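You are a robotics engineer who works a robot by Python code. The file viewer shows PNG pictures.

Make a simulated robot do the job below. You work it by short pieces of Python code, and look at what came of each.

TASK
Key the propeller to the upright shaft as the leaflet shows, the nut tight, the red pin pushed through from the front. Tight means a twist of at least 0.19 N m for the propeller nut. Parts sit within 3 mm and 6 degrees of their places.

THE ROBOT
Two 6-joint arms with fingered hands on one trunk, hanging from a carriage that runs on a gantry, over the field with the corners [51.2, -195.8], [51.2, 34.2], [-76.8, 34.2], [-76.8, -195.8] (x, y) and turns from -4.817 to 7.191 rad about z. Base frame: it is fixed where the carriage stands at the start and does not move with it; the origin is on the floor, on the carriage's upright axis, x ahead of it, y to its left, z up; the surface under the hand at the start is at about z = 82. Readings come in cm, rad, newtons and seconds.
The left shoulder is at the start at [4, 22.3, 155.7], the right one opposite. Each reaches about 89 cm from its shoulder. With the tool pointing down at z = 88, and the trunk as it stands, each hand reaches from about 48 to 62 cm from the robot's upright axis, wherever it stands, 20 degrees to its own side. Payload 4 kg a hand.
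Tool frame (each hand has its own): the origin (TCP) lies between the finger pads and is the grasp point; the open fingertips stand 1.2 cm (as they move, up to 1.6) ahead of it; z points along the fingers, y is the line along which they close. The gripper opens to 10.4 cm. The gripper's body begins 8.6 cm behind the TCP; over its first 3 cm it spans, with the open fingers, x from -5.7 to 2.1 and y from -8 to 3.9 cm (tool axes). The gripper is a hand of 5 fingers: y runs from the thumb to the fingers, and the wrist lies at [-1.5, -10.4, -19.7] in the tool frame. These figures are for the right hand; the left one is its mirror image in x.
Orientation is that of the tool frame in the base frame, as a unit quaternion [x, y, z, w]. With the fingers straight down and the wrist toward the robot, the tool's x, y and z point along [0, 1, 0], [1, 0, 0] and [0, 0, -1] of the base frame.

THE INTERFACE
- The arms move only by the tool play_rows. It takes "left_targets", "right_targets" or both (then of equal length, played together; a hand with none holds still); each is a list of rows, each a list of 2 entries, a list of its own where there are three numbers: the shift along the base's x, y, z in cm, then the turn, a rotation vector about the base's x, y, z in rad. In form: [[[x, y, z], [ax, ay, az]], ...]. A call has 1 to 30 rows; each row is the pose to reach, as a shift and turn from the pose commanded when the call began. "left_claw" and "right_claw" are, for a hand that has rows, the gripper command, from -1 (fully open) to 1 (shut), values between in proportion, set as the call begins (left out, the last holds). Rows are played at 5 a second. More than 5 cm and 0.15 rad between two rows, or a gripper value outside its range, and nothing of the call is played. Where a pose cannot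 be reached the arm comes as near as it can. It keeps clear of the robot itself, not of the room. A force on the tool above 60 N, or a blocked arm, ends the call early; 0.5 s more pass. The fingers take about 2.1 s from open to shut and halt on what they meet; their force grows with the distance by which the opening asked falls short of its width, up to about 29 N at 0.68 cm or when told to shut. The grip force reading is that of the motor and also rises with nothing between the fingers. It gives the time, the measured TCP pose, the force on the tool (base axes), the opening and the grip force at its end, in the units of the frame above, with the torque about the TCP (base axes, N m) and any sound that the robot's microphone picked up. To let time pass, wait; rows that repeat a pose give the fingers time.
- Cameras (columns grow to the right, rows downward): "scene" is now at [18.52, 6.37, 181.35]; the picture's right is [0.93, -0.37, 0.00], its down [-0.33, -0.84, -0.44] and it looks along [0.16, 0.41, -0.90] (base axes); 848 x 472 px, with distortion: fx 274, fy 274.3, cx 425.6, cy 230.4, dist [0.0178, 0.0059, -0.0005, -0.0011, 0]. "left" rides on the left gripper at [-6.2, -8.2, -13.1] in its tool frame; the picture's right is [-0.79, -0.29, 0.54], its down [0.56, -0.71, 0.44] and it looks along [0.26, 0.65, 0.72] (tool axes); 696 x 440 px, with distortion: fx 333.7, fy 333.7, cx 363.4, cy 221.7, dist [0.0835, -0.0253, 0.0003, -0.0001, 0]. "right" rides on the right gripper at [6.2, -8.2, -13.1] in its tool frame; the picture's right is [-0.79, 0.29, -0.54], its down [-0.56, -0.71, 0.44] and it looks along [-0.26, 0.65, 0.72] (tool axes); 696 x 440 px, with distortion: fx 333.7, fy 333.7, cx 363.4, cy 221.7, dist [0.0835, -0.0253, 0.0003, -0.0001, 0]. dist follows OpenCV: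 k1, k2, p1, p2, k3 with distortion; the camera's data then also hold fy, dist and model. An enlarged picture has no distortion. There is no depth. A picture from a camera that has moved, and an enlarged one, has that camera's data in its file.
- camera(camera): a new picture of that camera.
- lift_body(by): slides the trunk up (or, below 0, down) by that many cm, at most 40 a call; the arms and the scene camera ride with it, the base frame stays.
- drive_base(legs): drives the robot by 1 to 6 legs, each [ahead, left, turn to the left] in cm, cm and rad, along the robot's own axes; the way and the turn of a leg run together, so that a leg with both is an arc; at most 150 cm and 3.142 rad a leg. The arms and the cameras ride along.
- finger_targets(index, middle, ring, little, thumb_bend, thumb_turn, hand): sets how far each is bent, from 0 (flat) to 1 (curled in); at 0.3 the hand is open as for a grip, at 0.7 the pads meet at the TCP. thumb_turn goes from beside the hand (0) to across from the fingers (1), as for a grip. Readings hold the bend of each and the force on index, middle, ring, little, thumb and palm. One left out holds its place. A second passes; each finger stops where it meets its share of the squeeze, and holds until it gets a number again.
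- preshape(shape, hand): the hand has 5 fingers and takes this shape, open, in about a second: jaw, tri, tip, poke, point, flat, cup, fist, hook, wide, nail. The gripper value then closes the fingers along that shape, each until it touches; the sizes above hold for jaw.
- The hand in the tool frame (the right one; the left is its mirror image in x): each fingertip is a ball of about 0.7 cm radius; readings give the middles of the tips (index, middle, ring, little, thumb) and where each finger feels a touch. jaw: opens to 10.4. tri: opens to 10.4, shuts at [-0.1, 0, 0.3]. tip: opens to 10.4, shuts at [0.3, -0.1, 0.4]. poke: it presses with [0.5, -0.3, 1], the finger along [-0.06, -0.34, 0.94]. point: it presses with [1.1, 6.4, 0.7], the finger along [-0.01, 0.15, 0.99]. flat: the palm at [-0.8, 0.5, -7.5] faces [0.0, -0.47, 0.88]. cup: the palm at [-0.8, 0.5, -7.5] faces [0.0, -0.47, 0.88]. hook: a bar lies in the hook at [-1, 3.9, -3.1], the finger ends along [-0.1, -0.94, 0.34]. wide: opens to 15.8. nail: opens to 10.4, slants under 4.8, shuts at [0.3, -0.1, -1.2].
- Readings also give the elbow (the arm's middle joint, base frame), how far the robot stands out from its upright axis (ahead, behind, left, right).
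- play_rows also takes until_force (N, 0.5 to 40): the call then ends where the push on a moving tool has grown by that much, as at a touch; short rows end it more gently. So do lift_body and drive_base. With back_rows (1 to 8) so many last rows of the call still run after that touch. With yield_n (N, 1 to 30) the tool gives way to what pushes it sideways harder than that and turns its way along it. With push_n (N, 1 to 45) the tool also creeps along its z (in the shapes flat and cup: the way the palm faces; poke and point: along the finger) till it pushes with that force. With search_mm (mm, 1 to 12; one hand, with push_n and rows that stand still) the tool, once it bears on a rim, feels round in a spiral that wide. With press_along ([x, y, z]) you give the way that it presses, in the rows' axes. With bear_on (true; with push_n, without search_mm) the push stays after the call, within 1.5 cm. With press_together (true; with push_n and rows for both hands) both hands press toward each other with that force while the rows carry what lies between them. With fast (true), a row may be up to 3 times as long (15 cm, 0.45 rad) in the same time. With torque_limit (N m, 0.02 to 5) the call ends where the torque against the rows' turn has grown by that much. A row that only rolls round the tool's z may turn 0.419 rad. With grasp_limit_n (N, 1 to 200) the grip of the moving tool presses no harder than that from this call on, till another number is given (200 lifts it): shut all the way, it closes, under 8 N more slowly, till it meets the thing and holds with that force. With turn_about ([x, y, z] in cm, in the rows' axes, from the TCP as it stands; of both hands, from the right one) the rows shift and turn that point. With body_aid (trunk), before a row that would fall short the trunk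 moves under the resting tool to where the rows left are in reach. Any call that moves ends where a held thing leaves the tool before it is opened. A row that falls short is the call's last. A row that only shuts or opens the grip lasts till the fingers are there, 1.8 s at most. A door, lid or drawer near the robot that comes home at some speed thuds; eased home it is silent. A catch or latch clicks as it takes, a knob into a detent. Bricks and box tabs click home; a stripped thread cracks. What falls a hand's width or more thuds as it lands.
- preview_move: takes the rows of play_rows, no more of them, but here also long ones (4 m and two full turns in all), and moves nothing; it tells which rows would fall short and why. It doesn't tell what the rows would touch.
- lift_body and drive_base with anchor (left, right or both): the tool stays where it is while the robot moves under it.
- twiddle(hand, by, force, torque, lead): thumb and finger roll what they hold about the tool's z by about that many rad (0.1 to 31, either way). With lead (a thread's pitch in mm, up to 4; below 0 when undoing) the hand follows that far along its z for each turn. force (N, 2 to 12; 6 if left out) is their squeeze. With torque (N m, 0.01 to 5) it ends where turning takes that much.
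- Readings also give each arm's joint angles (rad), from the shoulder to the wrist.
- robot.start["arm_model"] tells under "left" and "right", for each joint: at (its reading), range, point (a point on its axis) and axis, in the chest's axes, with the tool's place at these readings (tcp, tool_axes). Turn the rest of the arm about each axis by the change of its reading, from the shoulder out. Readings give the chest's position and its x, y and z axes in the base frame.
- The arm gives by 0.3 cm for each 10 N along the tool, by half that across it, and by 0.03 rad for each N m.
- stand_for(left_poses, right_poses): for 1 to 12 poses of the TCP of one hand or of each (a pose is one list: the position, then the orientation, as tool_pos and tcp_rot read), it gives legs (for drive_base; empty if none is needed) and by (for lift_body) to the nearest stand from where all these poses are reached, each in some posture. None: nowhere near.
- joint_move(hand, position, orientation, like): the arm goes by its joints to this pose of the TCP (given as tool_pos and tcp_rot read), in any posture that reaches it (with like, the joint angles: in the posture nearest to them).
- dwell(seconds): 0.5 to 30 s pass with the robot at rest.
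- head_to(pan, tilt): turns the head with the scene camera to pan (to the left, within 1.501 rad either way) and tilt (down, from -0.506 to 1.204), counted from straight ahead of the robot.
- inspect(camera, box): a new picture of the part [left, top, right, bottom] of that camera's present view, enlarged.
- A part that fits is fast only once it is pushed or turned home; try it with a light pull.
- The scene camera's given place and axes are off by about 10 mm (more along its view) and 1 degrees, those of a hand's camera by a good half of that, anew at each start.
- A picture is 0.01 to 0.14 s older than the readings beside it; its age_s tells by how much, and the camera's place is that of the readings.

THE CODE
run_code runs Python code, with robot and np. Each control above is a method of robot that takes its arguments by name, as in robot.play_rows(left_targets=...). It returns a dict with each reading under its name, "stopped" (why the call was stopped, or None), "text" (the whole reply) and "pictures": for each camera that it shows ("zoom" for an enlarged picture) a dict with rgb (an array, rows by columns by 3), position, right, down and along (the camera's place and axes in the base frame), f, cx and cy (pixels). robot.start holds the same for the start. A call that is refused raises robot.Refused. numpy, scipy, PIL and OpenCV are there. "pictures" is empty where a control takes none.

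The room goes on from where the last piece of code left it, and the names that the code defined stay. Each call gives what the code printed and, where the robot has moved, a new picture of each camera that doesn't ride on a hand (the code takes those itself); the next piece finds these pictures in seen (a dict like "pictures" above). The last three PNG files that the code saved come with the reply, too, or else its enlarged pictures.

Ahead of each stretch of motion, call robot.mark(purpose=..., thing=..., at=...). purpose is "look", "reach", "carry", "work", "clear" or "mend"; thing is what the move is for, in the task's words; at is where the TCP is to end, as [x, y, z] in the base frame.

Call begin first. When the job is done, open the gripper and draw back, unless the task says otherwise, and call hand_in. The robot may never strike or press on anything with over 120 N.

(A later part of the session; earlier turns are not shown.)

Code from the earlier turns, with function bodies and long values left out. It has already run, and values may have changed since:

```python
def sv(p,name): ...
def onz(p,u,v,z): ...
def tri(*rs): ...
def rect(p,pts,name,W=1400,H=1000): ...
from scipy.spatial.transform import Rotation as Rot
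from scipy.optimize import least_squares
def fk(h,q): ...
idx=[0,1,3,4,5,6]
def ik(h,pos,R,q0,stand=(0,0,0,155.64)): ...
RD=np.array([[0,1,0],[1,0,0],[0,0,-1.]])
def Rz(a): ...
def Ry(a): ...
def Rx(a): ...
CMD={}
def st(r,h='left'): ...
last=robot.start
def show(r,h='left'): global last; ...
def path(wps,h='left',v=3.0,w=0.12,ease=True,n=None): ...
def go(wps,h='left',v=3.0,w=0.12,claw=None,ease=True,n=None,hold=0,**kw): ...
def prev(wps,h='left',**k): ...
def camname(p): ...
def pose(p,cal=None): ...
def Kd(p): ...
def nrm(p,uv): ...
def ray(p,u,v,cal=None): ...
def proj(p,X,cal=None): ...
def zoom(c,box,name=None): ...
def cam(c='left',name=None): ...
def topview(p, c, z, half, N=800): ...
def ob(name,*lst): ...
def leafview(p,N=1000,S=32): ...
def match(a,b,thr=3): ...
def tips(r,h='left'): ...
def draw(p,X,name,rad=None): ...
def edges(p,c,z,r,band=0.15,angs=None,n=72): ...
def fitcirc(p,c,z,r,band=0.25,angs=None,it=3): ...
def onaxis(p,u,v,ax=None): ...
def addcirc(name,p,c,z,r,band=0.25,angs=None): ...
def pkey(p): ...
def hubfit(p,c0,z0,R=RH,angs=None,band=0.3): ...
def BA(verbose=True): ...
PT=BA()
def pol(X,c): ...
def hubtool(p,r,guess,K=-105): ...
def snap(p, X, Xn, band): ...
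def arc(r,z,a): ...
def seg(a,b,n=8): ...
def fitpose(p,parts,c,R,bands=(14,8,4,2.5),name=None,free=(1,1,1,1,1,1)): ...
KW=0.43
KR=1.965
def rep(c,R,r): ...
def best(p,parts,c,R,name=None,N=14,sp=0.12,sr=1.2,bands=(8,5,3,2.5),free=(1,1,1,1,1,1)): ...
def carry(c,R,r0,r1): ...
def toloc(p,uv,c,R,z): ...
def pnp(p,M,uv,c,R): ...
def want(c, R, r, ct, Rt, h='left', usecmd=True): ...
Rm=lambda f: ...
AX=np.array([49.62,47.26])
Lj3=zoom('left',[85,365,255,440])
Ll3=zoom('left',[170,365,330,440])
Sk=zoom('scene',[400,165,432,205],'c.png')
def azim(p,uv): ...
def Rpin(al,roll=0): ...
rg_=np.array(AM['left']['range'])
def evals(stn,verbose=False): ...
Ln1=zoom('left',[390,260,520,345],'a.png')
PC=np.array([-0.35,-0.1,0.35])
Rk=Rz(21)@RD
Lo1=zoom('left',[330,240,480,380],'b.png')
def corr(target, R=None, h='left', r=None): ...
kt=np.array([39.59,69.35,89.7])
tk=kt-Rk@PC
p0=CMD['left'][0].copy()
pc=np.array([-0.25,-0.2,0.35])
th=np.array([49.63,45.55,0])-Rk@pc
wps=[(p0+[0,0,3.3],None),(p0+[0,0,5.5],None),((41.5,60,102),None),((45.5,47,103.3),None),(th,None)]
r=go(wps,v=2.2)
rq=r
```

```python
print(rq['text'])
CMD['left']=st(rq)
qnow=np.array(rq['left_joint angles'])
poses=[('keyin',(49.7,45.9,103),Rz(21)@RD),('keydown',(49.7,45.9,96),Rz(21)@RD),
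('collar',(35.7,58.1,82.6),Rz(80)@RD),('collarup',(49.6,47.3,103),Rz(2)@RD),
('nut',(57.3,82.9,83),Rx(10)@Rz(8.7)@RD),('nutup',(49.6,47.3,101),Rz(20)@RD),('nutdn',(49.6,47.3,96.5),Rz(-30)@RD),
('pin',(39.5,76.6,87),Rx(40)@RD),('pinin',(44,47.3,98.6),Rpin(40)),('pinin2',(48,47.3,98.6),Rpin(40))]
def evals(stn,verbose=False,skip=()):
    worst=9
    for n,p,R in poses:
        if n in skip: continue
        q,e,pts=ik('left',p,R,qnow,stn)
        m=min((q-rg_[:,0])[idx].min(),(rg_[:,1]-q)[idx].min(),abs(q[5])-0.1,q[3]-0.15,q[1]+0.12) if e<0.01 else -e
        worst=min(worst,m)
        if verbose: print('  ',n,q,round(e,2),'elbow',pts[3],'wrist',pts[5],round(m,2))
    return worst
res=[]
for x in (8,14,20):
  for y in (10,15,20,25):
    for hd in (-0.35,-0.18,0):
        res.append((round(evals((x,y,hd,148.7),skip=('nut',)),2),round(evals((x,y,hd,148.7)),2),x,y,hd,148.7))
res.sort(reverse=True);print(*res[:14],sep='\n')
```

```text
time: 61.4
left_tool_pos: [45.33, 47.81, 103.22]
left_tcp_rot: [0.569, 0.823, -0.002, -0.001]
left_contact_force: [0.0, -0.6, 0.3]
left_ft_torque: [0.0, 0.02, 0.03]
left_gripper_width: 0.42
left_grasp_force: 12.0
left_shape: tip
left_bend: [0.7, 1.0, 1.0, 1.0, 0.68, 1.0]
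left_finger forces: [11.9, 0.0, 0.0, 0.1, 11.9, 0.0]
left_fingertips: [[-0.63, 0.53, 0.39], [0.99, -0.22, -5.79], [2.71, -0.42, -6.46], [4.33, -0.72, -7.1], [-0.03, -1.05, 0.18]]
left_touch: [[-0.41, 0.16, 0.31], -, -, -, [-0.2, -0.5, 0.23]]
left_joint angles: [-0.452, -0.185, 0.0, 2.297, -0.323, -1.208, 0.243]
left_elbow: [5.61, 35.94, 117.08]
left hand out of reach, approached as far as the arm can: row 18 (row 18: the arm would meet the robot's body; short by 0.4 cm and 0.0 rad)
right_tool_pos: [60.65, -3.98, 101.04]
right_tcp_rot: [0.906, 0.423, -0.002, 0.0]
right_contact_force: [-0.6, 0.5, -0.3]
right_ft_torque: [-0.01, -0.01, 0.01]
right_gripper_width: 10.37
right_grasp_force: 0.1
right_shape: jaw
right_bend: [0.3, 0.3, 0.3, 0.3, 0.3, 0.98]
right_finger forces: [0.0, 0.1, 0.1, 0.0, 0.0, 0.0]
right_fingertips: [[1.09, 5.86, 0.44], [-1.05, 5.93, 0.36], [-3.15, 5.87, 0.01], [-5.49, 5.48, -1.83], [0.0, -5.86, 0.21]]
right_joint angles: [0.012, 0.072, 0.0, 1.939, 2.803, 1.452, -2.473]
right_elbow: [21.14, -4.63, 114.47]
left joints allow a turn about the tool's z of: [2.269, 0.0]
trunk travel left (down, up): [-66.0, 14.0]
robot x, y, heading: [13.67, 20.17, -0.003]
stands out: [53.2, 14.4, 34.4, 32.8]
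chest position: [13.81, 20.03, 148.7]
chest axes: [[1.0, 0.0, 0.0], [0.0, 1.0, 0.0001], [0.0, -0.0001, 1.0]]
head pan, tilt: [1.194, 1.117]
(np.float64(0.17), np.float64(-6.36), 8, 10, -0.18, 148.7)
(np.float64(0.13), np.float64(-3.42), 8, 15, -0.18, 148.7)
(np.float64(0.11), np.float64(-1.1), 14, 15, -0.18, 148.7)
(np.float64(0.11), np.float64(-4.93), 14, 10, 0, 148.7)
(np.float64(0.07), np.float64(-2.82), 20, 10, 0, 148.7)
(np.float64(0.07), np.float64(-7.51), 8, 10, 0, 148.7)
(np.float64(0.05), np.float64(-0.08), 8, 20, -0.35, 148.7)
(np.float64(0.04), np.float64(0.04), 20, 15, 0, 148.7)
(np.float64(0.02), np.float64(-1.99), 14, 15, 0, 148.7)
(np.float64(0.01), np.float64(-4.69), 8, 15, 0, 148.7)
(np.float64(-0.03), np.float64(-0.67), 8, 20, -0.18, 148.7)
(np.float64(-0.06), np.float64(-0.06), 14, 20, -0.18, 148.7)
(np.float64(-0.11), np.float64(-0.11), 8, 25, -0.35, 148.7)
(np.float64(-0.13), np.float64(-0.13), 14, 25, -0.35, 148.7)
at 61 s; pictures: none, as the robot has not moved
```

```python
for s_ in [(19,15,0,148.7),(20,14,0,148.7),(17,15,-0.1,148.7)]:
    print(s_);evals(s_,True)
```

```text
(19, 15, 0, 148.7)
   keyin [-0.507  0.011  0.     2.309 -0.228 -1.201  0.391] 0.0 elbow [  8.947  37.674 117.138] wrist [ 39.417  43.561 122.731] 0.13
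   keydown [-0.521  0.01   0.     2.083 -0.26  -0.968  0.456] 0.0 elbow [  8.504  37.648 117.339] wrist [ 39.417  43.561 115.731] 0.13
   collar [-0.599  0.168  0.     1.554 -0.617 -0.991  1.852] 0.0 elbow [  6.36   43.055 118.972] wrist [ 32.414  48.078 102.329] 0.29
   collarup [-0.589  0.344  0.     2.337  0.103 -1.092  0.306] 0.0 elbow [  7.5    48.899 120.082] wrist [ 39.116  48.437 122.731] 0.18
   nut [ 0.366  0.67   0.     0.37   1.434 -0.415 -1.211] 0.11 elbow [ 35.49   58.664 124.588] wrist [ 46.714  79.292 102.478] -0.11
   nutup [-0.535  0.104  0.     2.249 -0.182 -1.123  0.459] 0.0 elbow [  8.153  40.878 117.707] wrist [ 39.278  45.141 120.731] 0.22
   nutdn [-0.561  0.542  0.     2.132  0.643 -0.884 -0.319] 0.0 elbow [  9.857  55.044 122.126] wrist [ 41.311  53.823 116.23 ] 0.38
   pin [-0.669  0.679  0.     1.213 -1.33  -0.349  1.569] 0.0 elbow [  8.767  58.905 125.8  ] wrist [ 29.061  65.064 103.076] 0.25
   pinin [-0.826 -0.063  0.     1.863 -1.414 -0.645  2.868] 0.0 elbow [ -0.212  35.123 123.2  ] wrist [ 27.927  36.856 110.134] 0.06
   pinin2 [-0.714 -0.085  0.     1.84  -1.323 -0.665  2.725] 0.0 elbow [  2.834  34.381 120.797] wrist [ 31.927  36.856 110.135] 0.04
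(20, 14, 0, 148.7)
   keyin [-0.552  0.079  0.     2.325 -0.201 -1.182  0.448] 0.0 elbow [  8.574  39.004 117.902] wrist [ 39.417  43.561 122.731] 0.19
   keydown [-0.557  0.059  0.     2.097 -0.239 -0.952  0.493] 0.0 elbow [  8.407  38.318 117.933] wrist [ 39.417  43.561 115.731] 0.18
   collar [-0.624  0.196  0.     1.555 -0.6   -0.974  1.872] 0.0 elbow [  6.729  43.012 119.538] wrist [ 32.414  48.078 102.329] 0.32
   collarup [-0.65   0.43   0.     2.343  0.11  -1.034  0.387] 0.0 elbow [  7.469  50.659 121.974] wrist [ 39.116  48.437 122.731] 0.17
   nut [ 0.346  0.689  0.     0.374  1.48  -0.424 -1.242] 0.37 elbow [ 35.853  58.184 124.734] wrist [ 46.639  79.065 102.638] -0.37
   nutup [-0.581  0.17   0.     2.262 -0.161 -1.098  0.516] 0.0 elbow [  7.918  42.107 118.676] wrist [ 39.278  45.141 120.731] 0.25
   nutdn [-0.611  0.604  0.     2.136  0.662 -0.82  -0.29 ] 0.0 elbow [ 10.242  55.86  123.762] wrist [ 41.311  53.823 116.23 ] 0.38
   pin [-0.687  0.708  0.     1.187 -1.409 -0.342  1.686] 0.0 elbow [  9.748  58.677 126.566] wrist [ 29.06   65.064 103.075] 0.24
   pinin [-0.854 -0.021  0.     1.867 -1.405 -0.653  2.908] 0.0 elbow [  0.052  35.566 123.805] wrist [ 27.927  36.856 110.134] 0.09
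   pinin2 [-0.742 -0.046  0.     1.849 -1.312 -0.669  2.759] 0.0 elbow [  2.997  34.732 121.31 ] wrist [ 31.927  36.856 110.134] 0.07
(17, 15, -0.1, 148.7)
   keyin [-0.565  0.158  0.     2.31  -0.224 -1.197  0.613] 0.0 elbow [  8.185  43.727 118.368] wrist [ 39.417  43.56  122.731] 0.2
   keydown [-0.562  0.116  0.     2.08  -0.275 -0.971  0.649] 0.0 elbow [  8.03   42.305 118.155] wrist [ 39.418  43.56  115.731] 0.24
   collar [-0.633  0.205  0.     1.559 -0.57  -1.027  1.944] 0.0 elbow [  6.483  45.493 119.746] wrist [ 32.414  48.078 102.329] 0.32
   collarup [-0.692  0.513  0.     2.324  0.053 -1.     0.577] 0.0 elbow [  8.178  55.282 123.681] wrist [ 39.116  48.436 122.731] 0.19
   nut [ 0.276  0.73   0.     0.379  1.557 -0.391 -1.202] 0.33 elbow [ 35.349  58.631 124.841] wrist [ 46.649  79.102 102.615] -0.33
   nutup [-0.598  0.241  0.     2.247 -0.19  -1.109  0.68 ] 0.0 elbow [  7.785  46.587 119.375] wrist [ 39.278  45.14  120.731] 0.27
   nutdn [-0.66   0.662  0.     2.12   0.599 -0.73  -0.132] 0.0 elbow [ 11.136  59.266 125.4  ] wrist [ 41.311  53.822 116.23 ] 0.39
   pin [-0.738  0.696  0.     1.202 -1.299 -0.41   1.659] 0.0 elbow [  9.955  60.307 127.134] wrist [ 29.06   65.064 103.076] 0.31
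   pinin [-0.832 -0.034  0.     1.866 -1.362 -0.737  2.904] 0.0 elbow [ -0.198  37.97  123.311] wrist [ 27.927  36.856 110.134] 0.09
   pinin2 [-0.721 -0.038  0.     1.845 -1.275 -0.762  2.777] 0.0 elbow [  2.752  37.513 120.863] wrist [ 31.927  36.856 110.134] 0.08
at 61 s; pictures: none, as the robot has not moved
```

```python
def ok(wps,h='left',**k):
    rows,_=path(wps,h,**k);t=robot.preview_move(**{h+'_targets':rows})['text']
    if 'every row is in reach' not in t: print(t);raise Exception('short')
r=robot.drive_base(legs=[[5.7,-5,0]]);show(r);print(r['robot x, y, heading'],r['chest position'])
for h in ('left','right'): CMD[h]=st(r,h)
Lr=cam('left');Lr1=zoom('left',[335,245,495,365],'a.png');rr0=r
wps=[(th,Rk)];ok(wps)
r=go(wps,v=1.0);rs_=r
Ls=cam('left');Ls1=zoom('left',[340,245,480,355],'b.png')
uv=proj(dict(seen['scene'],cam='scene'),np.r_[AX,96])[0]
Ss0=cam('scene');uv=proj(Ss0,np.r_[AX,96])[0];Ss=zoom('scene',[uv[0]-16,uv[1]-12,uv[0]+16,uv[1]+14],'c.png')
```

```text
t 62.6 stop None pos [ 51.05  42.79 103.35] rv [ 0.     0.163 20.776] F [0.0, 0.0, 0.2] T [-0.01, -0.02, -0.01] w 0.42 g 11.4 ff [12.0, 0.0, 0.1, 0.0, 11.9, 0.0]
[19.4, 14.87, -0.001] [19.35, 14.93, 148.77]
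t 64.2 stop None pos [ 49.66  45.97 102.99] rv [ 0.     0.163 20.776] F [0.8, -0.7, -0.2] T [-0.04, -0.01, 0.04] w 0.42 g 12.3 ff [12.0, 0.0, 0.0, 0.1, 12.0, 0.0]
at 64 s; pictures: scene, a.png, b.png, c.png
```

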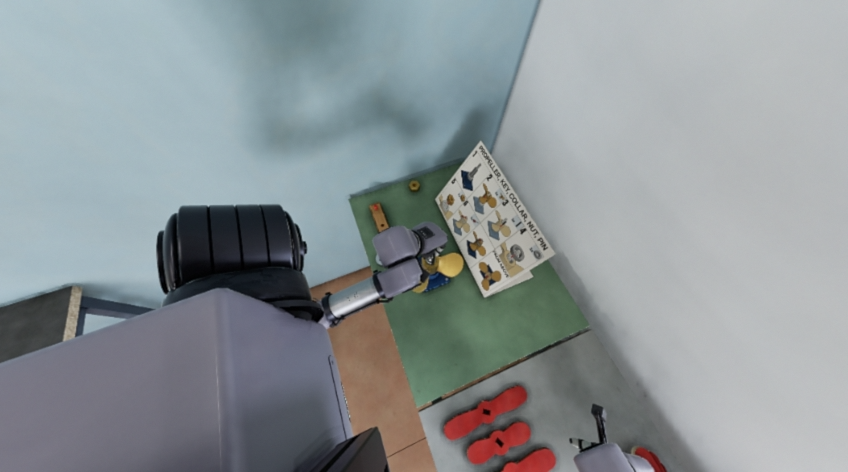

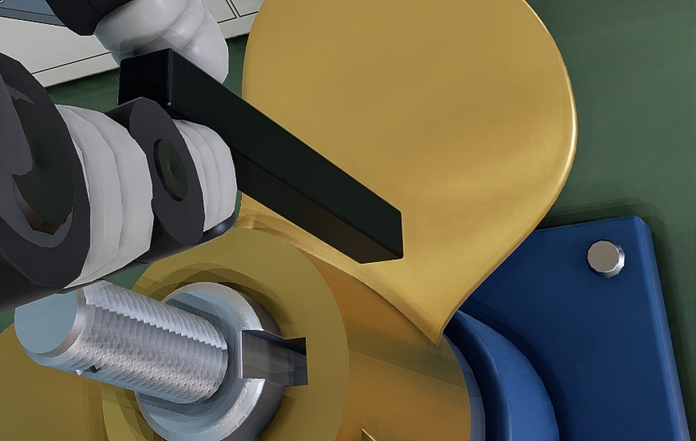

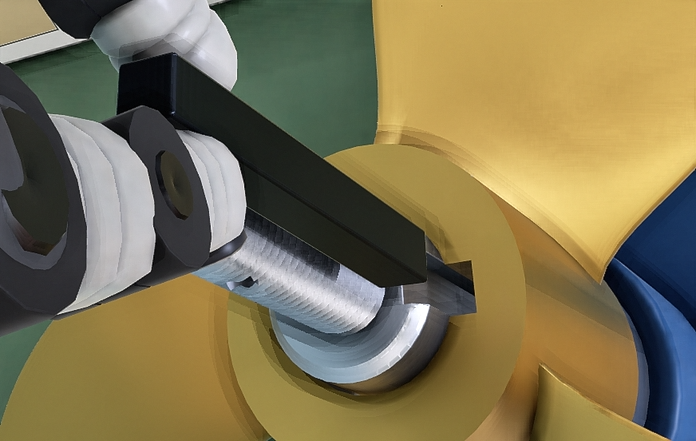

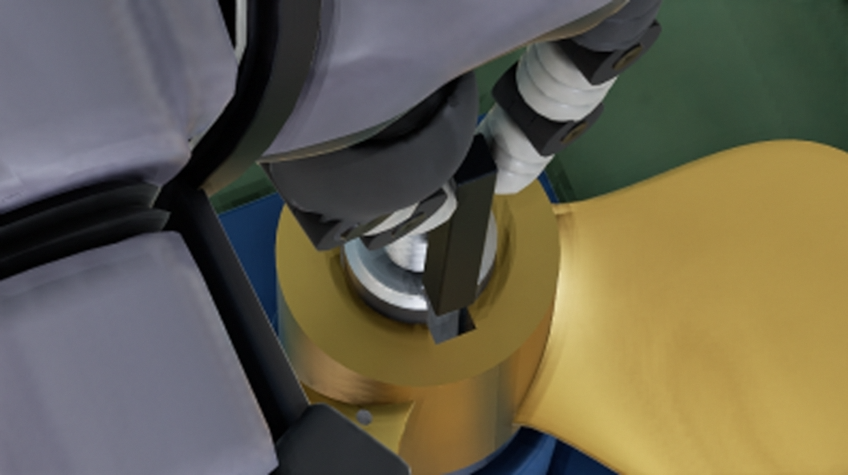

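```python
HUB=np.array([49.63,47.30,94.0])
def anchored(p,shift):
    q=dict(p);q['position']=np.array(p['position'])+shift;return q
hp3=[arc(2.83,0,np.arange(-130,100,4)),seg((KR,-KW,0),(KR,KW,0)),seg((1.48,KW,0),(KR,KW,0),5),seg((1.48,-KW,0),(KR,-KW,0),5)]
c=onz(Ls1,474,287,94)+[0,1.965,0]
cL,RL=best(Ls1,hp3,c,Rz(-90),'a.png',N=8,sp=0.08,sr=0.6,bands=(6,4,2.5),free=(0,0,1,1,1,1));print(cL,np.degrees(np.arctan2(RL[1,0],RL[0,0])))
c=onz(Ss,456,336,94)+[0,1.965,0]
hp4=[arc(2.83,0,np.arange(-90,120,4)),seg((KR,-KW,0),(KR,KW,0))]
cS,RS=best(Ss,hp4,c,Rz(-90),'b.png',N=6,sp=0.03,sr=0.6,bands=(6,4,2.5),free=(0,0,1,1,1,0));print(cS,np.degrees(np.arctan2(RS[1,0],RS[0,0])))
Sa=anchored(Ss,cL-cS)
def keyfit(obs,c,R,L=None):
    def M(s,L): return np.array([s[0]*0.39,s[1]*0.39,s[2]*L])
    def f(x):
        R2=Rot.from_rotvec(x[:3]).as_matrix()@R;LL=x[6] if L is None else L
        return np.concatenate([(proj(p,c+x[3:6]+R2@M(s,LL))[0]-uv)*w for p,s,uv,w in obs]+[[0.01*(x[6]-7)]])
    s=least_squares(f,np.r_[np.zeros(6),7.]);print('res',np.round(s.fun,1))
    return c+s.x[3:6],Rot.from_rotvec(s.x[:3]).as_matrix()@R,s.x[6]
obs=[(Ls1,(1,-1,0),(425,232),1),(Ls1,(-1,-1,0),(427,281),1),(Ls1,(-1,1,0),(382,288),1),(Ls1,(1,-1,1),(176,53),1),(Ls1,(1,1,1),(120,63),1),(Ls1,(-1,-1,1),(174,118),.3),
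(Sa,(1,-1,0),(475,301),.7),(Sa,(-1,-1,0),(437,316),.7),(Sa,(-1,1,0),(423,283),.5),(Sa,(1,-1,1),(496,171),.5),(Sa,(1,1,1),(482,134),.5)]
kb,Rkey,KL=keyfit(obs,np.array([49.6,45.6,96.5]),np.eye(3));print('bottom',kb,'rel',kb-cL,'rv',np.degrees(Rot.from_matrix(Rkey).as_rotvec()),'L',KL)
P,R=st(rs_);print('top in tool',R.T@(kb+Rkey@[0,0,KL]-P),'at pads',R.T@(kb+Rkey@[0,0,KL-0.9]-P))
Ls2=zoom('left',[405,285,465,335],'c.png')
```

```text
score 0.64 med 0.26
[49.447 47.156 93.896] -89.66151197360304
score 0.75 med 0.22
[49.611 47.244 94.   ] -91.41620112780356
res [ 0.6 -0.8  1.4  1.2 -1.6 -0.4  0.5 -1.1 -0.4  1.3 -0.1 -0.6  0.1  0.9  0.1 -0.3 -0.2 -2.   0.5  0.3 -0.5 -0.8  0. ]
bottom [49.324 45.356 96.357] rel [-0.124 -1.8    2.461] rv [ 1.308  1.133 -1.446] L 7.3287967500163
top in tool [-0.663 -0.461 -0.692] at pads [-0.638 -0.467  0.208]
at 64 s; pictures: a.png, b.png, c.png
```

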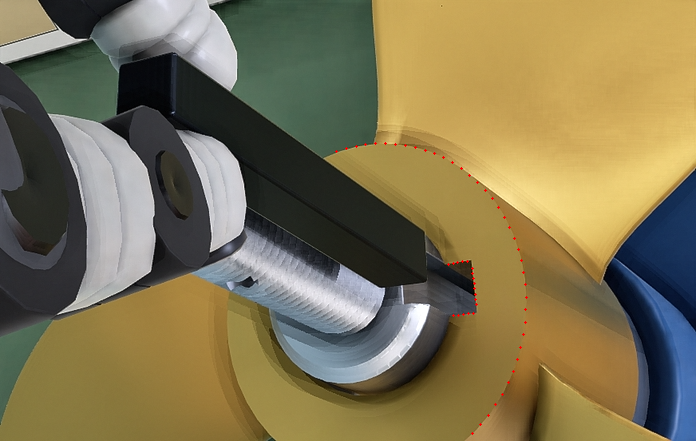

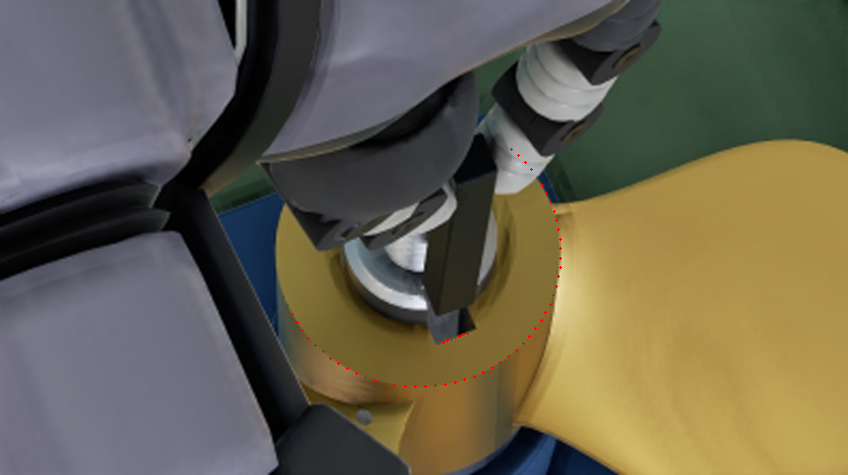

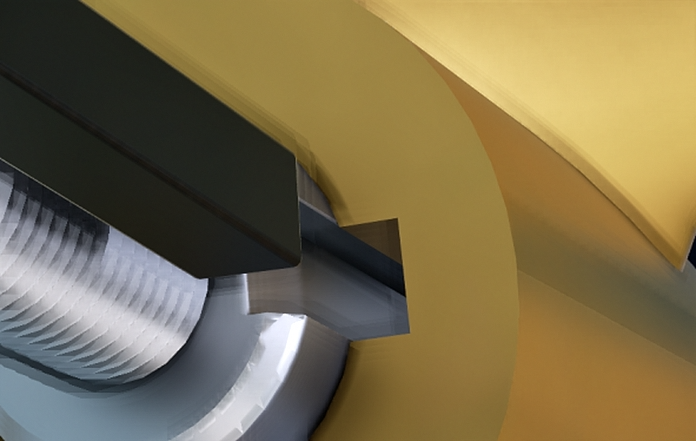

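```python
def keyfit2(obs,r,pad,c,R,L=None,W=None,verbose=True):
    P,Rt=st(r)
    def f(x):
        R2=Rot.from_rotvec(x[:3]).as_matrix()@R;LL=x[6] if L is None else L;w_=x[7] if W is None else W;b=c+x[3:6]
        o=[(proj(p,b+R2@np.array([s[0]*w_,s[1]*w_,s[2]*LL]))[0]-uv)*w for p,s,uv,w in obs]
        d=R2.T@(P+Rt@pad-b)
        return np.concatenate(o+[d[:2]/0.08,[0.01*(x[6]-7),(x[7]-0.39)*1]])
    s=least_squares(f,np.r_[np.zeros(6),7.,0.39])
    if verbose: print('res',np.round(s.fun,1),'L,w',s.x[6:],'sd',np.sqrt(np.diag(np.linalg.inv(s.jac.T@s.jac)))[:6])
    return c+s.x[3:6],Rot.from_rotvec(s.x[:3]).as_matrix()@R,s.x[6]
pad=np.array([-0.3,-0.2,0.3])
obs=[(Ls2,(1,-1,0),(296,155),.5),(Ls2,(-1,-1,0),(301,264),.5),(Ls2,(-1,1,0),(200,278),.5)]+obs[3:]
for o in (obs,obs[:6]):
    kb,Rkey,KL=keyfit2(o,rs_,pad,np.array([49.6,45.6,96.5]),np.eye(3));print('bottom',kb,'rel',kb-cL,'rv',np.degrees(Rot.from_matrix(Rkey).as_rotvec()),'L',KL)
print([onz(Ls2,*uv,cL[2])-cL for uv in [(398,218),(409,333)]], onz(Ls2,248,313,cL[2]+1.0)-cL)
```

```text
res [ 0.3  0.2  0.5  0.6 -0.5 -0.7 -0.3 -0.6  0.6  1.4 -0.4 -1.  -0.2  0.9  0.3 -0.6  0.1 -1.9  0.8 -0.9  0.  -1.5  0.9  4.5  0.  -0. ] L,w [7.236 0.382] sd [0.007 0.006 0.012 0.029 0.042 0.1  ]
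bottom [49.323 45.351 96.365] rel [-0.125 -1.805  2.469] rv [ 0.807  1.553 -1.612] L 7.236086200454913
res [ 0.1  0.4  0.5  0.6 -0.6 -1.1  0.1 -0.6 -0.3  1.  -0.2 -0.7 -1.5  1.2  0.   0. ] L,w [7.831 0.399] sd [0.018 0.014 0.013 0.109 0.155 0.359]
bottom [49.622 45.771 95.392] rel [ 0.174 -1.384  1.496] rv [ 1.946  0.636 -1.742] L 7.831049167545667
[array([ 0.437, -1.97 ,  0.   ]), array([-0.427, -1.962,  0.   ])] [-0.388 -1.115  1.   ]
at 64 s; pictures: none, as the robot has not moved
```

```python
def keyfit2(obs,r,pad,c,R,ztop=-0.52,verbose=True):
    P,Rt=st(r)
    def f(x):
        R2=Rot.from_rotvec(x[:3]).as_matrix()@R;LL=x[6];w_=x[7];b=c+x[3:6]
        o=[(proj(p,b+R2@np.array([s[0]*w_,s[1]*w_,s[2]*LL]))[0]-uv)*w for p,s,uv,w in obs]
        d=R2.T@(P+Rt@pad-b);top=Rt.T@(b+R2@[0,0,LL]-P)
        return np.concatenate(o+[[d[0]/0.08,(top[2]-ztop)/0.15,0.01*(x[6]-7),(x[7]-0.39)/0.01]])
    s=least_squares(f,np.r_[np.zeros(6),7.,0.39])
    if verbose: print('res',np.round(s.fun,1),'L,w',s.x[6:],'sd',np.sqrt(np.diag(np.linalg.inv(s.jac.T@s.jac)))[:7])
    return c+s.x[3:6],Rot.from_rotvec(s.x[:3]).as_matrix()@R,s.x[6]
for o in (obs[:6],obs):
    kb,Rkey,KL=keyfit2(o,rs_,pad,np.array([49.6,45.6,96.5]),np.eye(3));print('bottom',kb,'rel',kb-cL,'rv',np.degrees(Rot.from_matrix(Rkey).as_rotvec()),'L',KL)
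```

```text
res [ 0.   0.5  0.5  0.6 -0.5 -1.1  0.2 -0.7 -0.1  0.9 -0.1 -0.7  0.1  0.1  0.  -0. ] L,w [7.654 0.39 ] sd [0.017 0.014 0.013 0.106 0.15  0.348 0.325]
bottom [49.484 45.578 95.841] rel [ 0.037 -1.578  1.945] rv [ 1.938  0.663 -1.697] L 7.653728706889449
res [ 0.2  0.1  0.6  0.6 -0.6 -0.7 -0.  -0.9  0.4  1.2 -0.3 -1.  -0.3  1.   0.2 -0.4  0.  -1.8  0.5 -0.1 -0.3 -0.8  1.3 -1.   0.  -0.8] L,w [7.27  0.382] sd [0.007 0.005 0.012 0.029 0.041 0.1   0.108]
bottom [49.314 45.338 96.397] rel [-0.134 -1.818  2.501] rv [ 1.075  1.353 -1.516] L 7.269808966051069
at 64 s; pictures: none, as the robot has not moved
```

```python
tgt=cL+[0.0,-1.95,0.35]
p,R=want(kb,Rkey,rs_,tgt,Rz(0.2));print(p-CMD['left'][0])
ok([(p,R)])
r=go([(p+[0,0,1.2],R),(p,R)],v=0.4,until_force=3);rt=r
print(r['left_touch'])
def looks(a='a.png',b='b.png',c='c.png'):
    L1_=zoom('left',[340,245,480,355],a);L2_=zoom('left',[395,280,455,330],b)
    S=cam('scene');uv=proj(S,np.r_[AX,96])[0];S1_=zoom('scene',[uv[0]-12,uv[1]-8,uv[0]+12,uv[1]+12],c)
    return L1_,L2_,S1_
Lt1,Lt2,St1=looks()
```

```text
[-0.043 -0.001 -2.158]
t 66.3 stop None pos [ 49.69  45.9  100.67] rv [-1.305 -0.816 22.682] F [-0.3, 0.7, -0.3] T [-0.01, -0.01, 0.0] w 0.42 g 12.2 ff [12.0, 0.0, 0.0, 0.1, 12.0, 0.1]
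[[-0.39, 0.16, 0.4], None, None, None, [-0.16, -0.49, 0.29]]
at 66 s; pictures: scene, a.png, b.png, c.png
```

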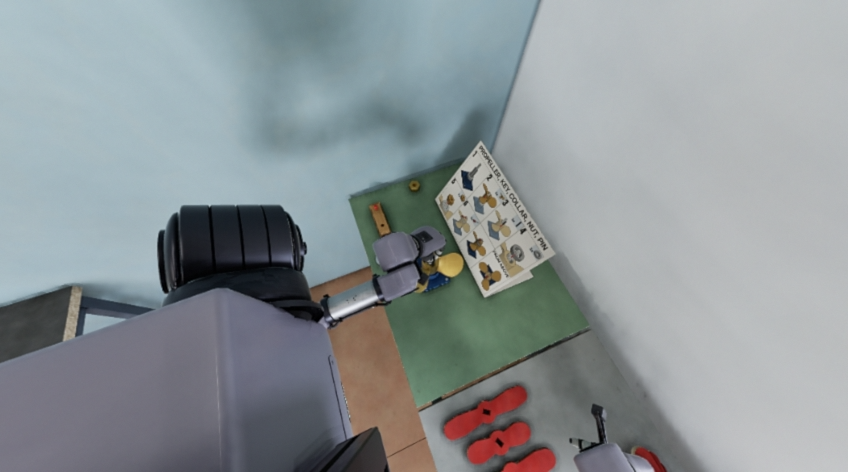

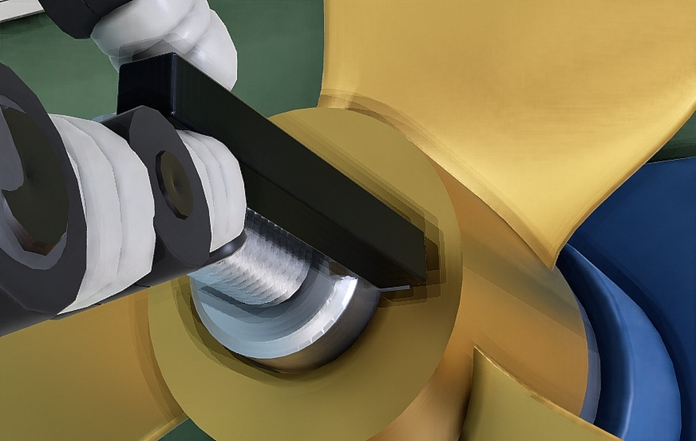

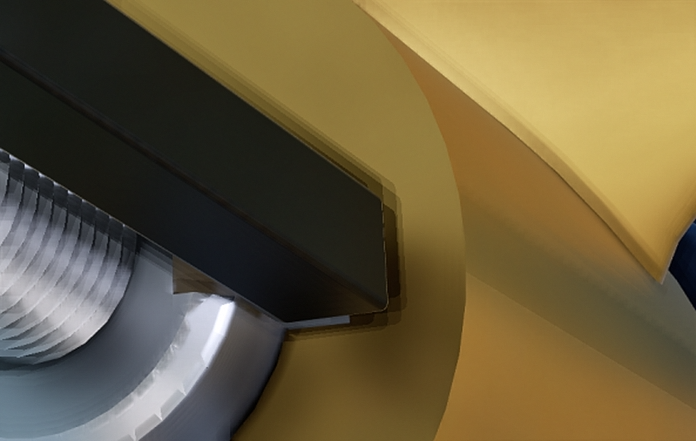

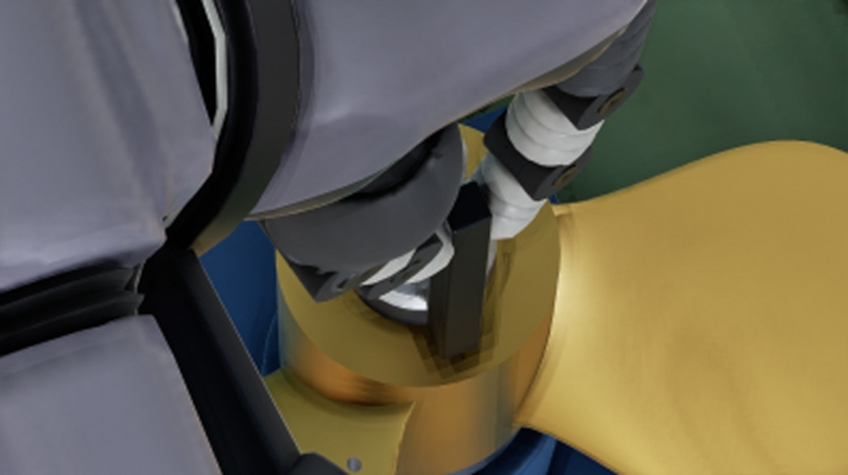

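```python
hp5=[arc(2.83,0,np.r_[np.arange(-130,115,4)]),seg((1.5,-KW,0),(KR,-KW,0),6),arc(1.54,0,np.arange(-95,-22,5))]
cL2,RL2=best(Lt1,hp5,cL,Rz(-89.7),'a.png',N=8,sp=0.06,sr=0.0,bands=(6,4,2.5),free=(0,0,0,1,1,1));print(cL2)
cS2,RS2=best(St1,[arc(2.83,0,np.arange(-90,110,4))],cS,Rz(-90),N=4,sp=0.03,sr=0,bands=(6,4,2.5),free=(0,0,0,1,1,0));print(cS2)
Sa=anchored(St1,cL2-cS2)
print('slot corner',onz(Lt2,350,322,cL2[2])-cL2,onz(Lt2,286,331,cL2[2])-cL2)
obs=[(Lt2,(1,-1,0),(381,200),.5),(Lt2,(-1,-1,0),(387,307),.5),(Lt2,(-1,1,0),(284,322),.5),(Lt1,(1,-1,1),(176,53),1),(Lt1,(1,1,1),(120,63),1),(Lt1,(-1,-1,1),(174,118),.3),
(Sa,(1,-1,0),(481,348),.5),(Sa,(-1,-1,0),(445,360),.5),(Sa,(1,-1,1),(491,217),.5),(Sa,(1,1,1),(477,180),.5)]
kb2,Rk2,KL=keyfit2(obs,rt,pad,cL2+[0,-1.95,0.2],np.eye(3));print('rel',kb2-cL2,'rv',np.degrees(Rot.from_matrix(Rk2).as_rotvec()),'L',KL)
print('carried',carry(kb,Rkey,rs_,rt)[0]-cL2)
for h in (0.1,0.2,0.3): print(h,[onz(Lt2,*uv,cL2[2]+h)-cL2 for uv in [(381,200),(387,307),(284,322)]])
```

```text
score 0.31 med 0.5
[49.666 47.519 93.274]
score 0.79 med 0.22
[49.616 47.246 94.   ]
slot corner [-0.24  -1.916  0.   ] [-0.257 -1.418  0.   ]
res [ 0.6 -0.5 -0.1  1.4 -0.5 -0.7 -0.4 -0.4  0.3  1.4 -0.6 -0.8  0.5 -0.8  0.4  0.1  1.9  0.2  0.8  0.2  0.6 -1.9  0.  -1. ] L,w [7.045 0.38 ] sd [0.009 0.007 0.013 0.041 0.056 0.134 0.136]
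rel [-0.143 -2.294  1.163] rv [-0.401  0.511 -0.207] L 7.044614404705125
carried [-0.162 -2.387  0.811]
0.1 [array([ 0.584, -2.237,  0.1  ]), array([-0.19 , -2.243,  0.1  ]), array([-0.22 , -1.449,  0.1  ])]
0.2 [array([ 0.551, -2.277,  0.2  ]), array([-0.22 , -2.284,  0.2  ]), array([-0.249, -1.493,  0.2  ])]
0.3 [array([ 0.517, -2.317,  0.3  ]), array([-0.249, -2.324,  0.3  ]), array([-0.278, -1.538,  0.3  ])]
at 66 s; pictures: a.png
```

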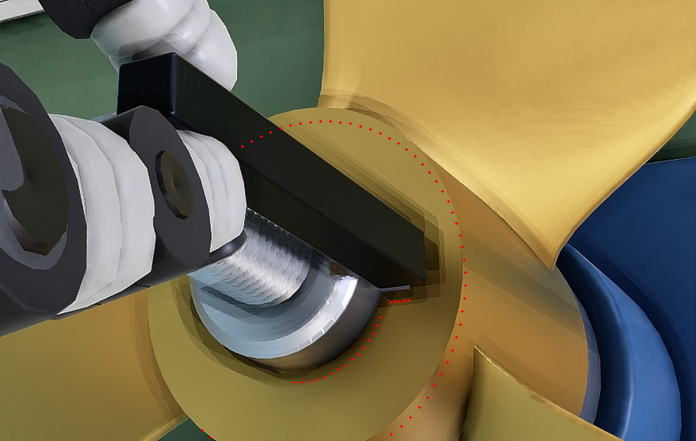

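```python
c=onz(Lt2,350,322,cL[2])+[KW,KR,0]
cL2,RL2=best(Lt1,[arc(2.83,0,np.arange(-130,115,4))],c,Rz(-89.7),'a.png',N=8,sp=0.04,sr=0.0,bands=(4,3,2.5),free=(0,0,0,1,1,1));print(c,cL2)
Sa=anchored(St1,cL2-cS2)
print('slot corner',onz(Lt2,350,322,cL2[2])-cL2,onz(Lt2,286,331,cL2[2])-cL2)
obs=obs[:6]+[(Sa,)+o[1:] for o in obs[6:]]
kb2,Rk2,KL=keyfit2(obs,rt,pad,cL2+[0,-1.95,0.2],np.eye(3));print('rel',kb2-cL2,'rv',np.degrees(Rot.from_matrix(Rk2).as_rotvec()),'L',KL)
print('carried',carry(kb,Rkey,rs_,rt)[0]-cL2)
for h in (0.1,0.2,0.3): print(h,[onz(Lt2,*uv,cL2[2]+h)-cL2 for uv in [(381,200),(387,307),(284,322)]])
```

```text
score 0.59 med 0.23
[49.675 47.308 93.896] [49.676 47.323 93.869]
slot corner [-0.423 -1.968  0.   ] [-0.44  -1.485  0.   ]
res [ 0.8 -0.6  0.3  1.1 -0.2 -1.   0.1 -0.8  0.4  0.9 -0.4 -0.8 -0.9 -1.6 -1.1 -0.6  0.  -0.2 -1.1 -0.3 -0.4 -0.9  0.  -0.5] L,w [7.228 0.385] sd [0.009 0.007 0.013 0.042 0.057 0.136 0.139]
rel [-0.049 -1.965  0.245] rv [-0.043  0.252 -0.123] L 7.228281404234625
carried [-0.172 -2.19   0.216]
0.1 [array([ 0.375, -2.28 ,  0.1  ]), array([-0.376, -2.286,  0.1  ]), array([-0.404, -1.516,  0.1  ])]
0.2 [array([ 0.342, -2.32 ,  0.2  ]), array([-0.406, -2.327,  0.2  ]), array([-0.434, -1.56 ,  0.2  ])]
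0.3 [array([ 0.308, -2.361,  0.3  ]), array([-0.435, -2.367,  0.3  ]), array([-0.463, -1.604,  0.3  ])]
at 66 s; pictures: a.png
```

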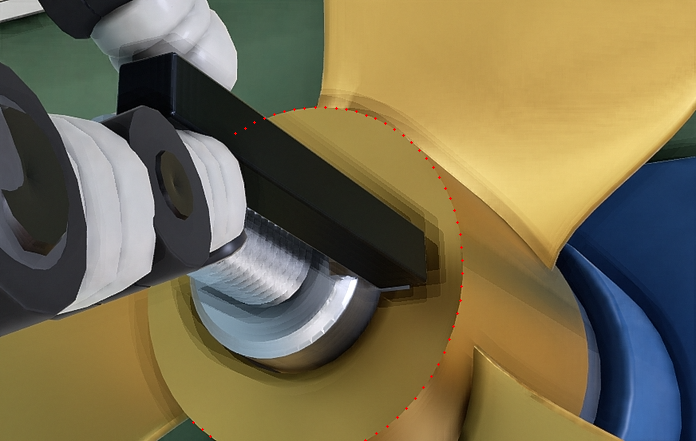

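```python
robot.mark(purpose='work',thing='key',at=[49.73,46.32,96.3])
r=go([(CMD['left'][0]+[0.04,0.42,0.03],None)],n=3,ease=False,hold=1);ru=r
print(r['left_touch'])
Lu1,Lu2,Su1=looks()
```

```text
t 67.2 stop None pos [ 49.6   46.28 100.68] rv [-1.305 -0.816 22.682] F [-0.2, 0.2, -0.6] T [-0.07, 0.02, 0.01] w 0.42 g 11.9 ff [12.0, 0.0, 0.0, 0.0, 12.0, 0.0]
[[-0.4, 0.18, 0.39], None, None, None, [-0.15, -0.45, 0.35]]
at 67 s; pictures: scene, a.png, b.png, c.png
```

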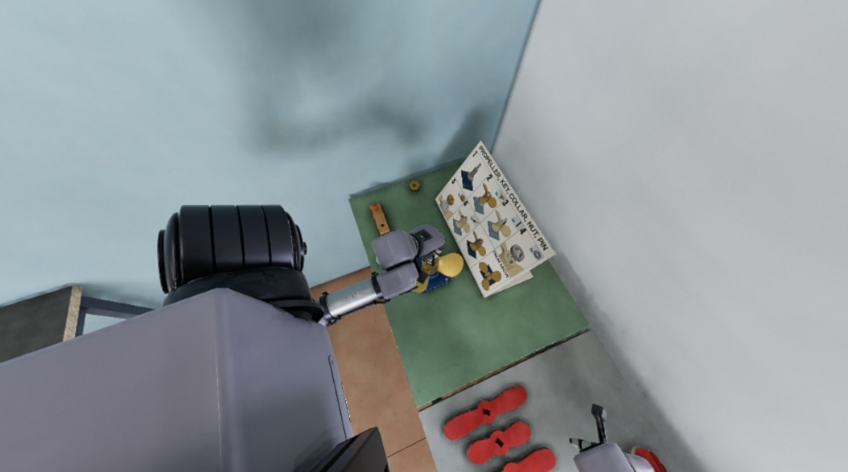

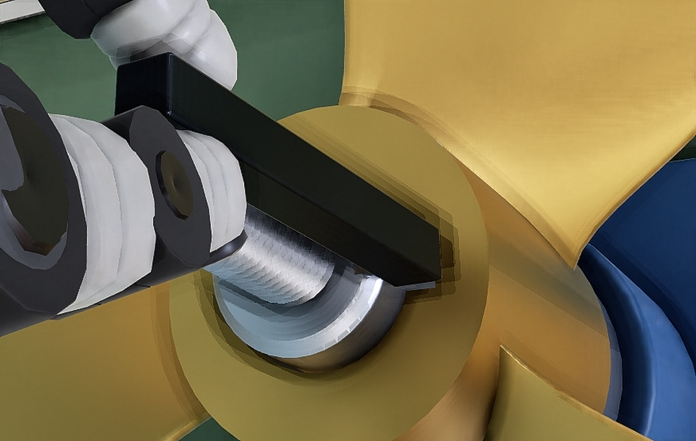

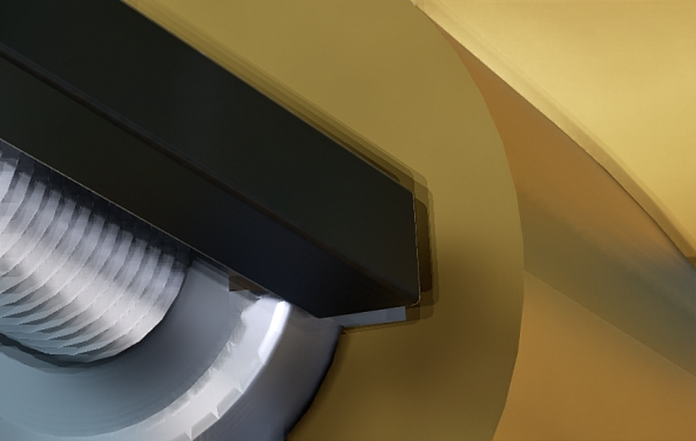

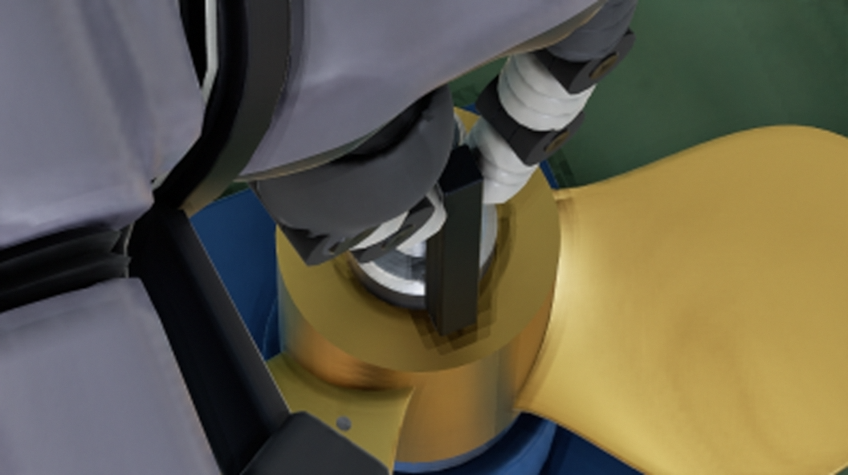

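```python
def hubL(L1_,L2_,corner):
    c=onz(L2_,*corner,93.88)+[KW,KR,0]
    return best(L1_,[arc(2.83,0,np.arange(-130,115,4))],c,Rz(-89.7),N=8,sp=0.04,sr=0.0,bands=(4,3,2.5),free=(0,0,0,1,1,1))[0]
def hubS(S_): return best(S_,[arc(2.83,0,np.arange(-90,110,4))],cS,Rz(-90),N=4,sp=0.03,sr=0,bands=(6,4,2.5),free=(0,0,0,1,1,0))[0]
cL3=hubL(Lu1,Lu2,(405,320));Sa=anchored(Su1,cL3-hubS(Su1));print(cL3,onz(Lu2,405,320,cL3[2])-cL3)
obs=[(Lu2,(1,-1,0),(413,196),.5),(Lu2,(-1,-1,0),(419,303),.5),(Lu2,(-1,1,0),(319,318),.5),(Lu1,(1,-1,1),(170,52),1),(Lu1,(1,1,1),(117,66),1),
(Sa,(1,-1,0),(477,321),.5),(Sa,(-1,-1,0),(443,335),.5),(Sa,(1,-1,1),(483,179),.5),(Sa,(1,1,1),(469,144),.5)]
kb3,Rk3,KL=keyfit2(obs,ru,pad,cL3+[0,-1.8,0.25],np.eye(3));print('rel',kb3-cL3,'rv',np.degrees(Rot.from_matrix(Rk3).as_rotvec()),'L',KL)
```

```text
score 0.61 med 0.24
score 0.77 med 0.25
[49.678 47.358 93.816] [-0.425 -1.96   0.   ]
res [-0.2 -0.4  0.6  0.4 -0.1 -0.2  0.6  0.1  0.  -0.4 -0.1 -0.3 -0.9 -0.1 -0.4 -0.4 -1.7 -0.8 -1.6 -1.1  0.  -1.1] L,w [7.352 0.379] sd [0.009 0.007 0.014 0.043 0.058 0.141 0.142]
rel [-0.017 -1.778  0.21 ] rv [-1.904  0.058  1.008] L 7.351626232819991
at 67 s; pictures: none, as the robot has not moved
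```

```python
p0,R0c=CMD['left']
r=go([(p0+[0.09,0,0],None)],n=2,ease=False)
r=go([(p0+[0.08,0.06,0],Rx(1.9)@R0c)],n=3,ease=False,hold=1);rv_=r
Lv1,Lv2,Sv1=looks()
```

```text
t 67.9 stop None pos [ 49.79  46.24 100.7 ] rv [-1.305 -0.816 22.682] F [-0.5, -0.5, -0.4] T [-0.02, -0.01, 0.01] w 0.42 g 12.2 ff [12.0, 0.1, 0.0, 0.1, 12.1, 0.1]
t 69.0 stop None pos [ 49.75  46.27 100.75] rv [ 0.245 -1.386 22.587] F [-0.5, 0.2, -0.2] T [0.01, 0.0, 0.02] w 0.42 g 12.3 ff [12.0, 0.1, 0.0, 0.0, 12.0, 0.1]
at 69 s; pictures: scene, a.png, b.png, c.png
```

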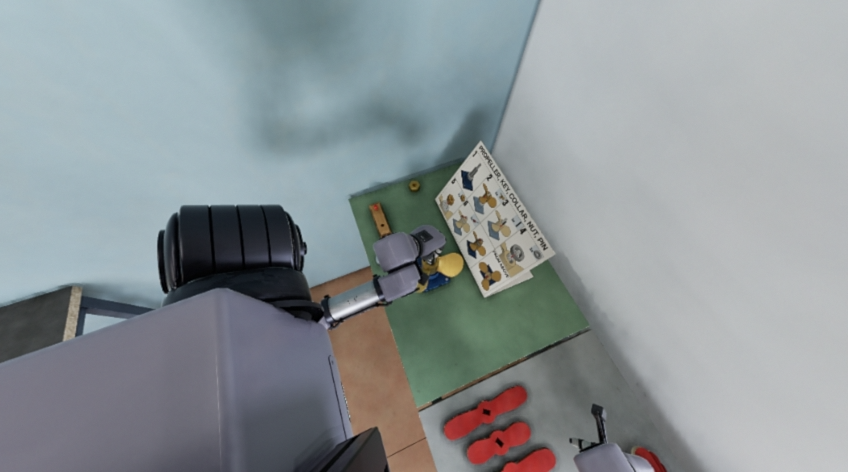

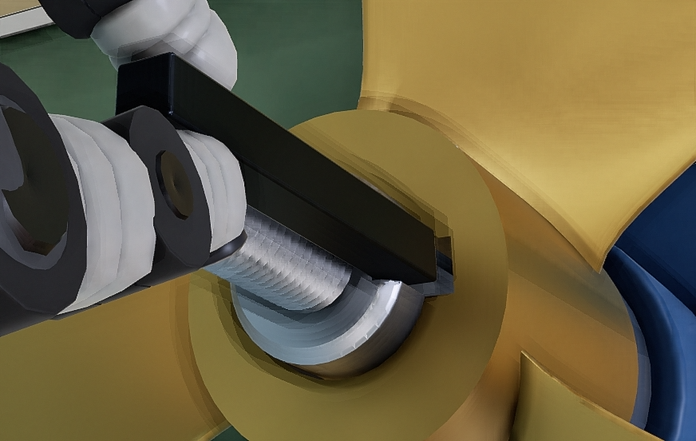

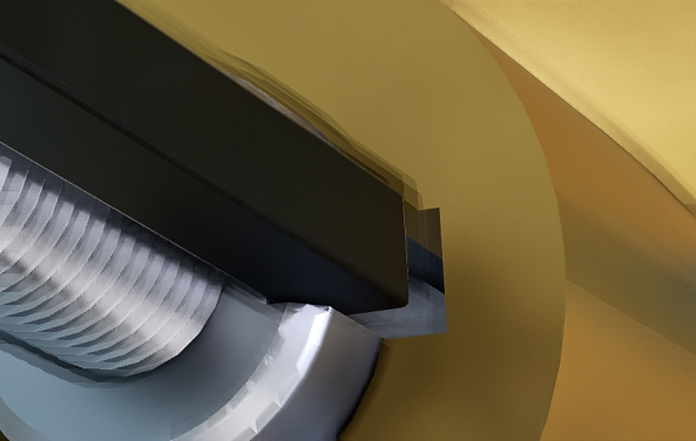

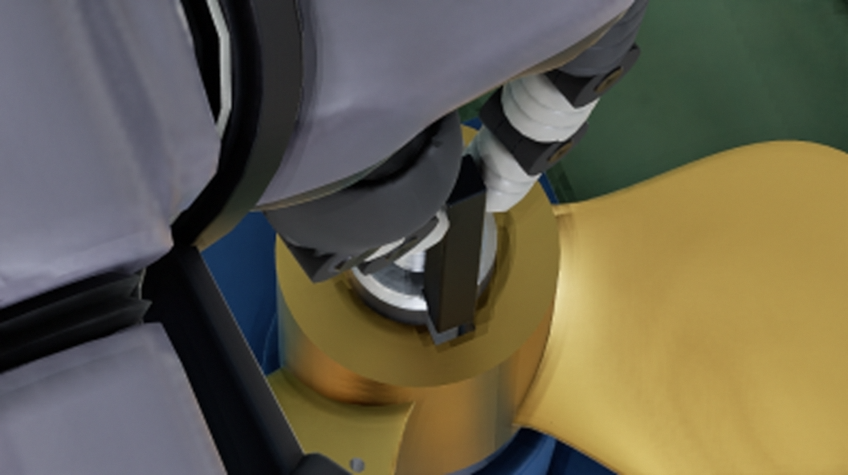

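```python
p0=CMD['left'][0].copy()
r=go([(p0+[0,0,-4.2],None)],v=0.3,ease=False,until_force=5);rw=r
print(r['left_touch'])
Lw1,Lw2,Sw1=looks()
```

```text
t 72.3 stop None pos [49.71 46.31 96.68] rv [ 0.408 -1.55  22.428] F [-1.5, -1.9, 4.4] T [0.03, 0.03, -0.04] w 0.43 g 12.3 ff [11.3, 3.4, 0.1, 0.0, 12.8, 0.0]
[[-0.4, 0.25, 0.37], [1.05, 0.94, -2.86], None, None, [-0.24, -0.39, 0.29]]
at 72 s; pictures: scene, a.png, b.png, c.png
```

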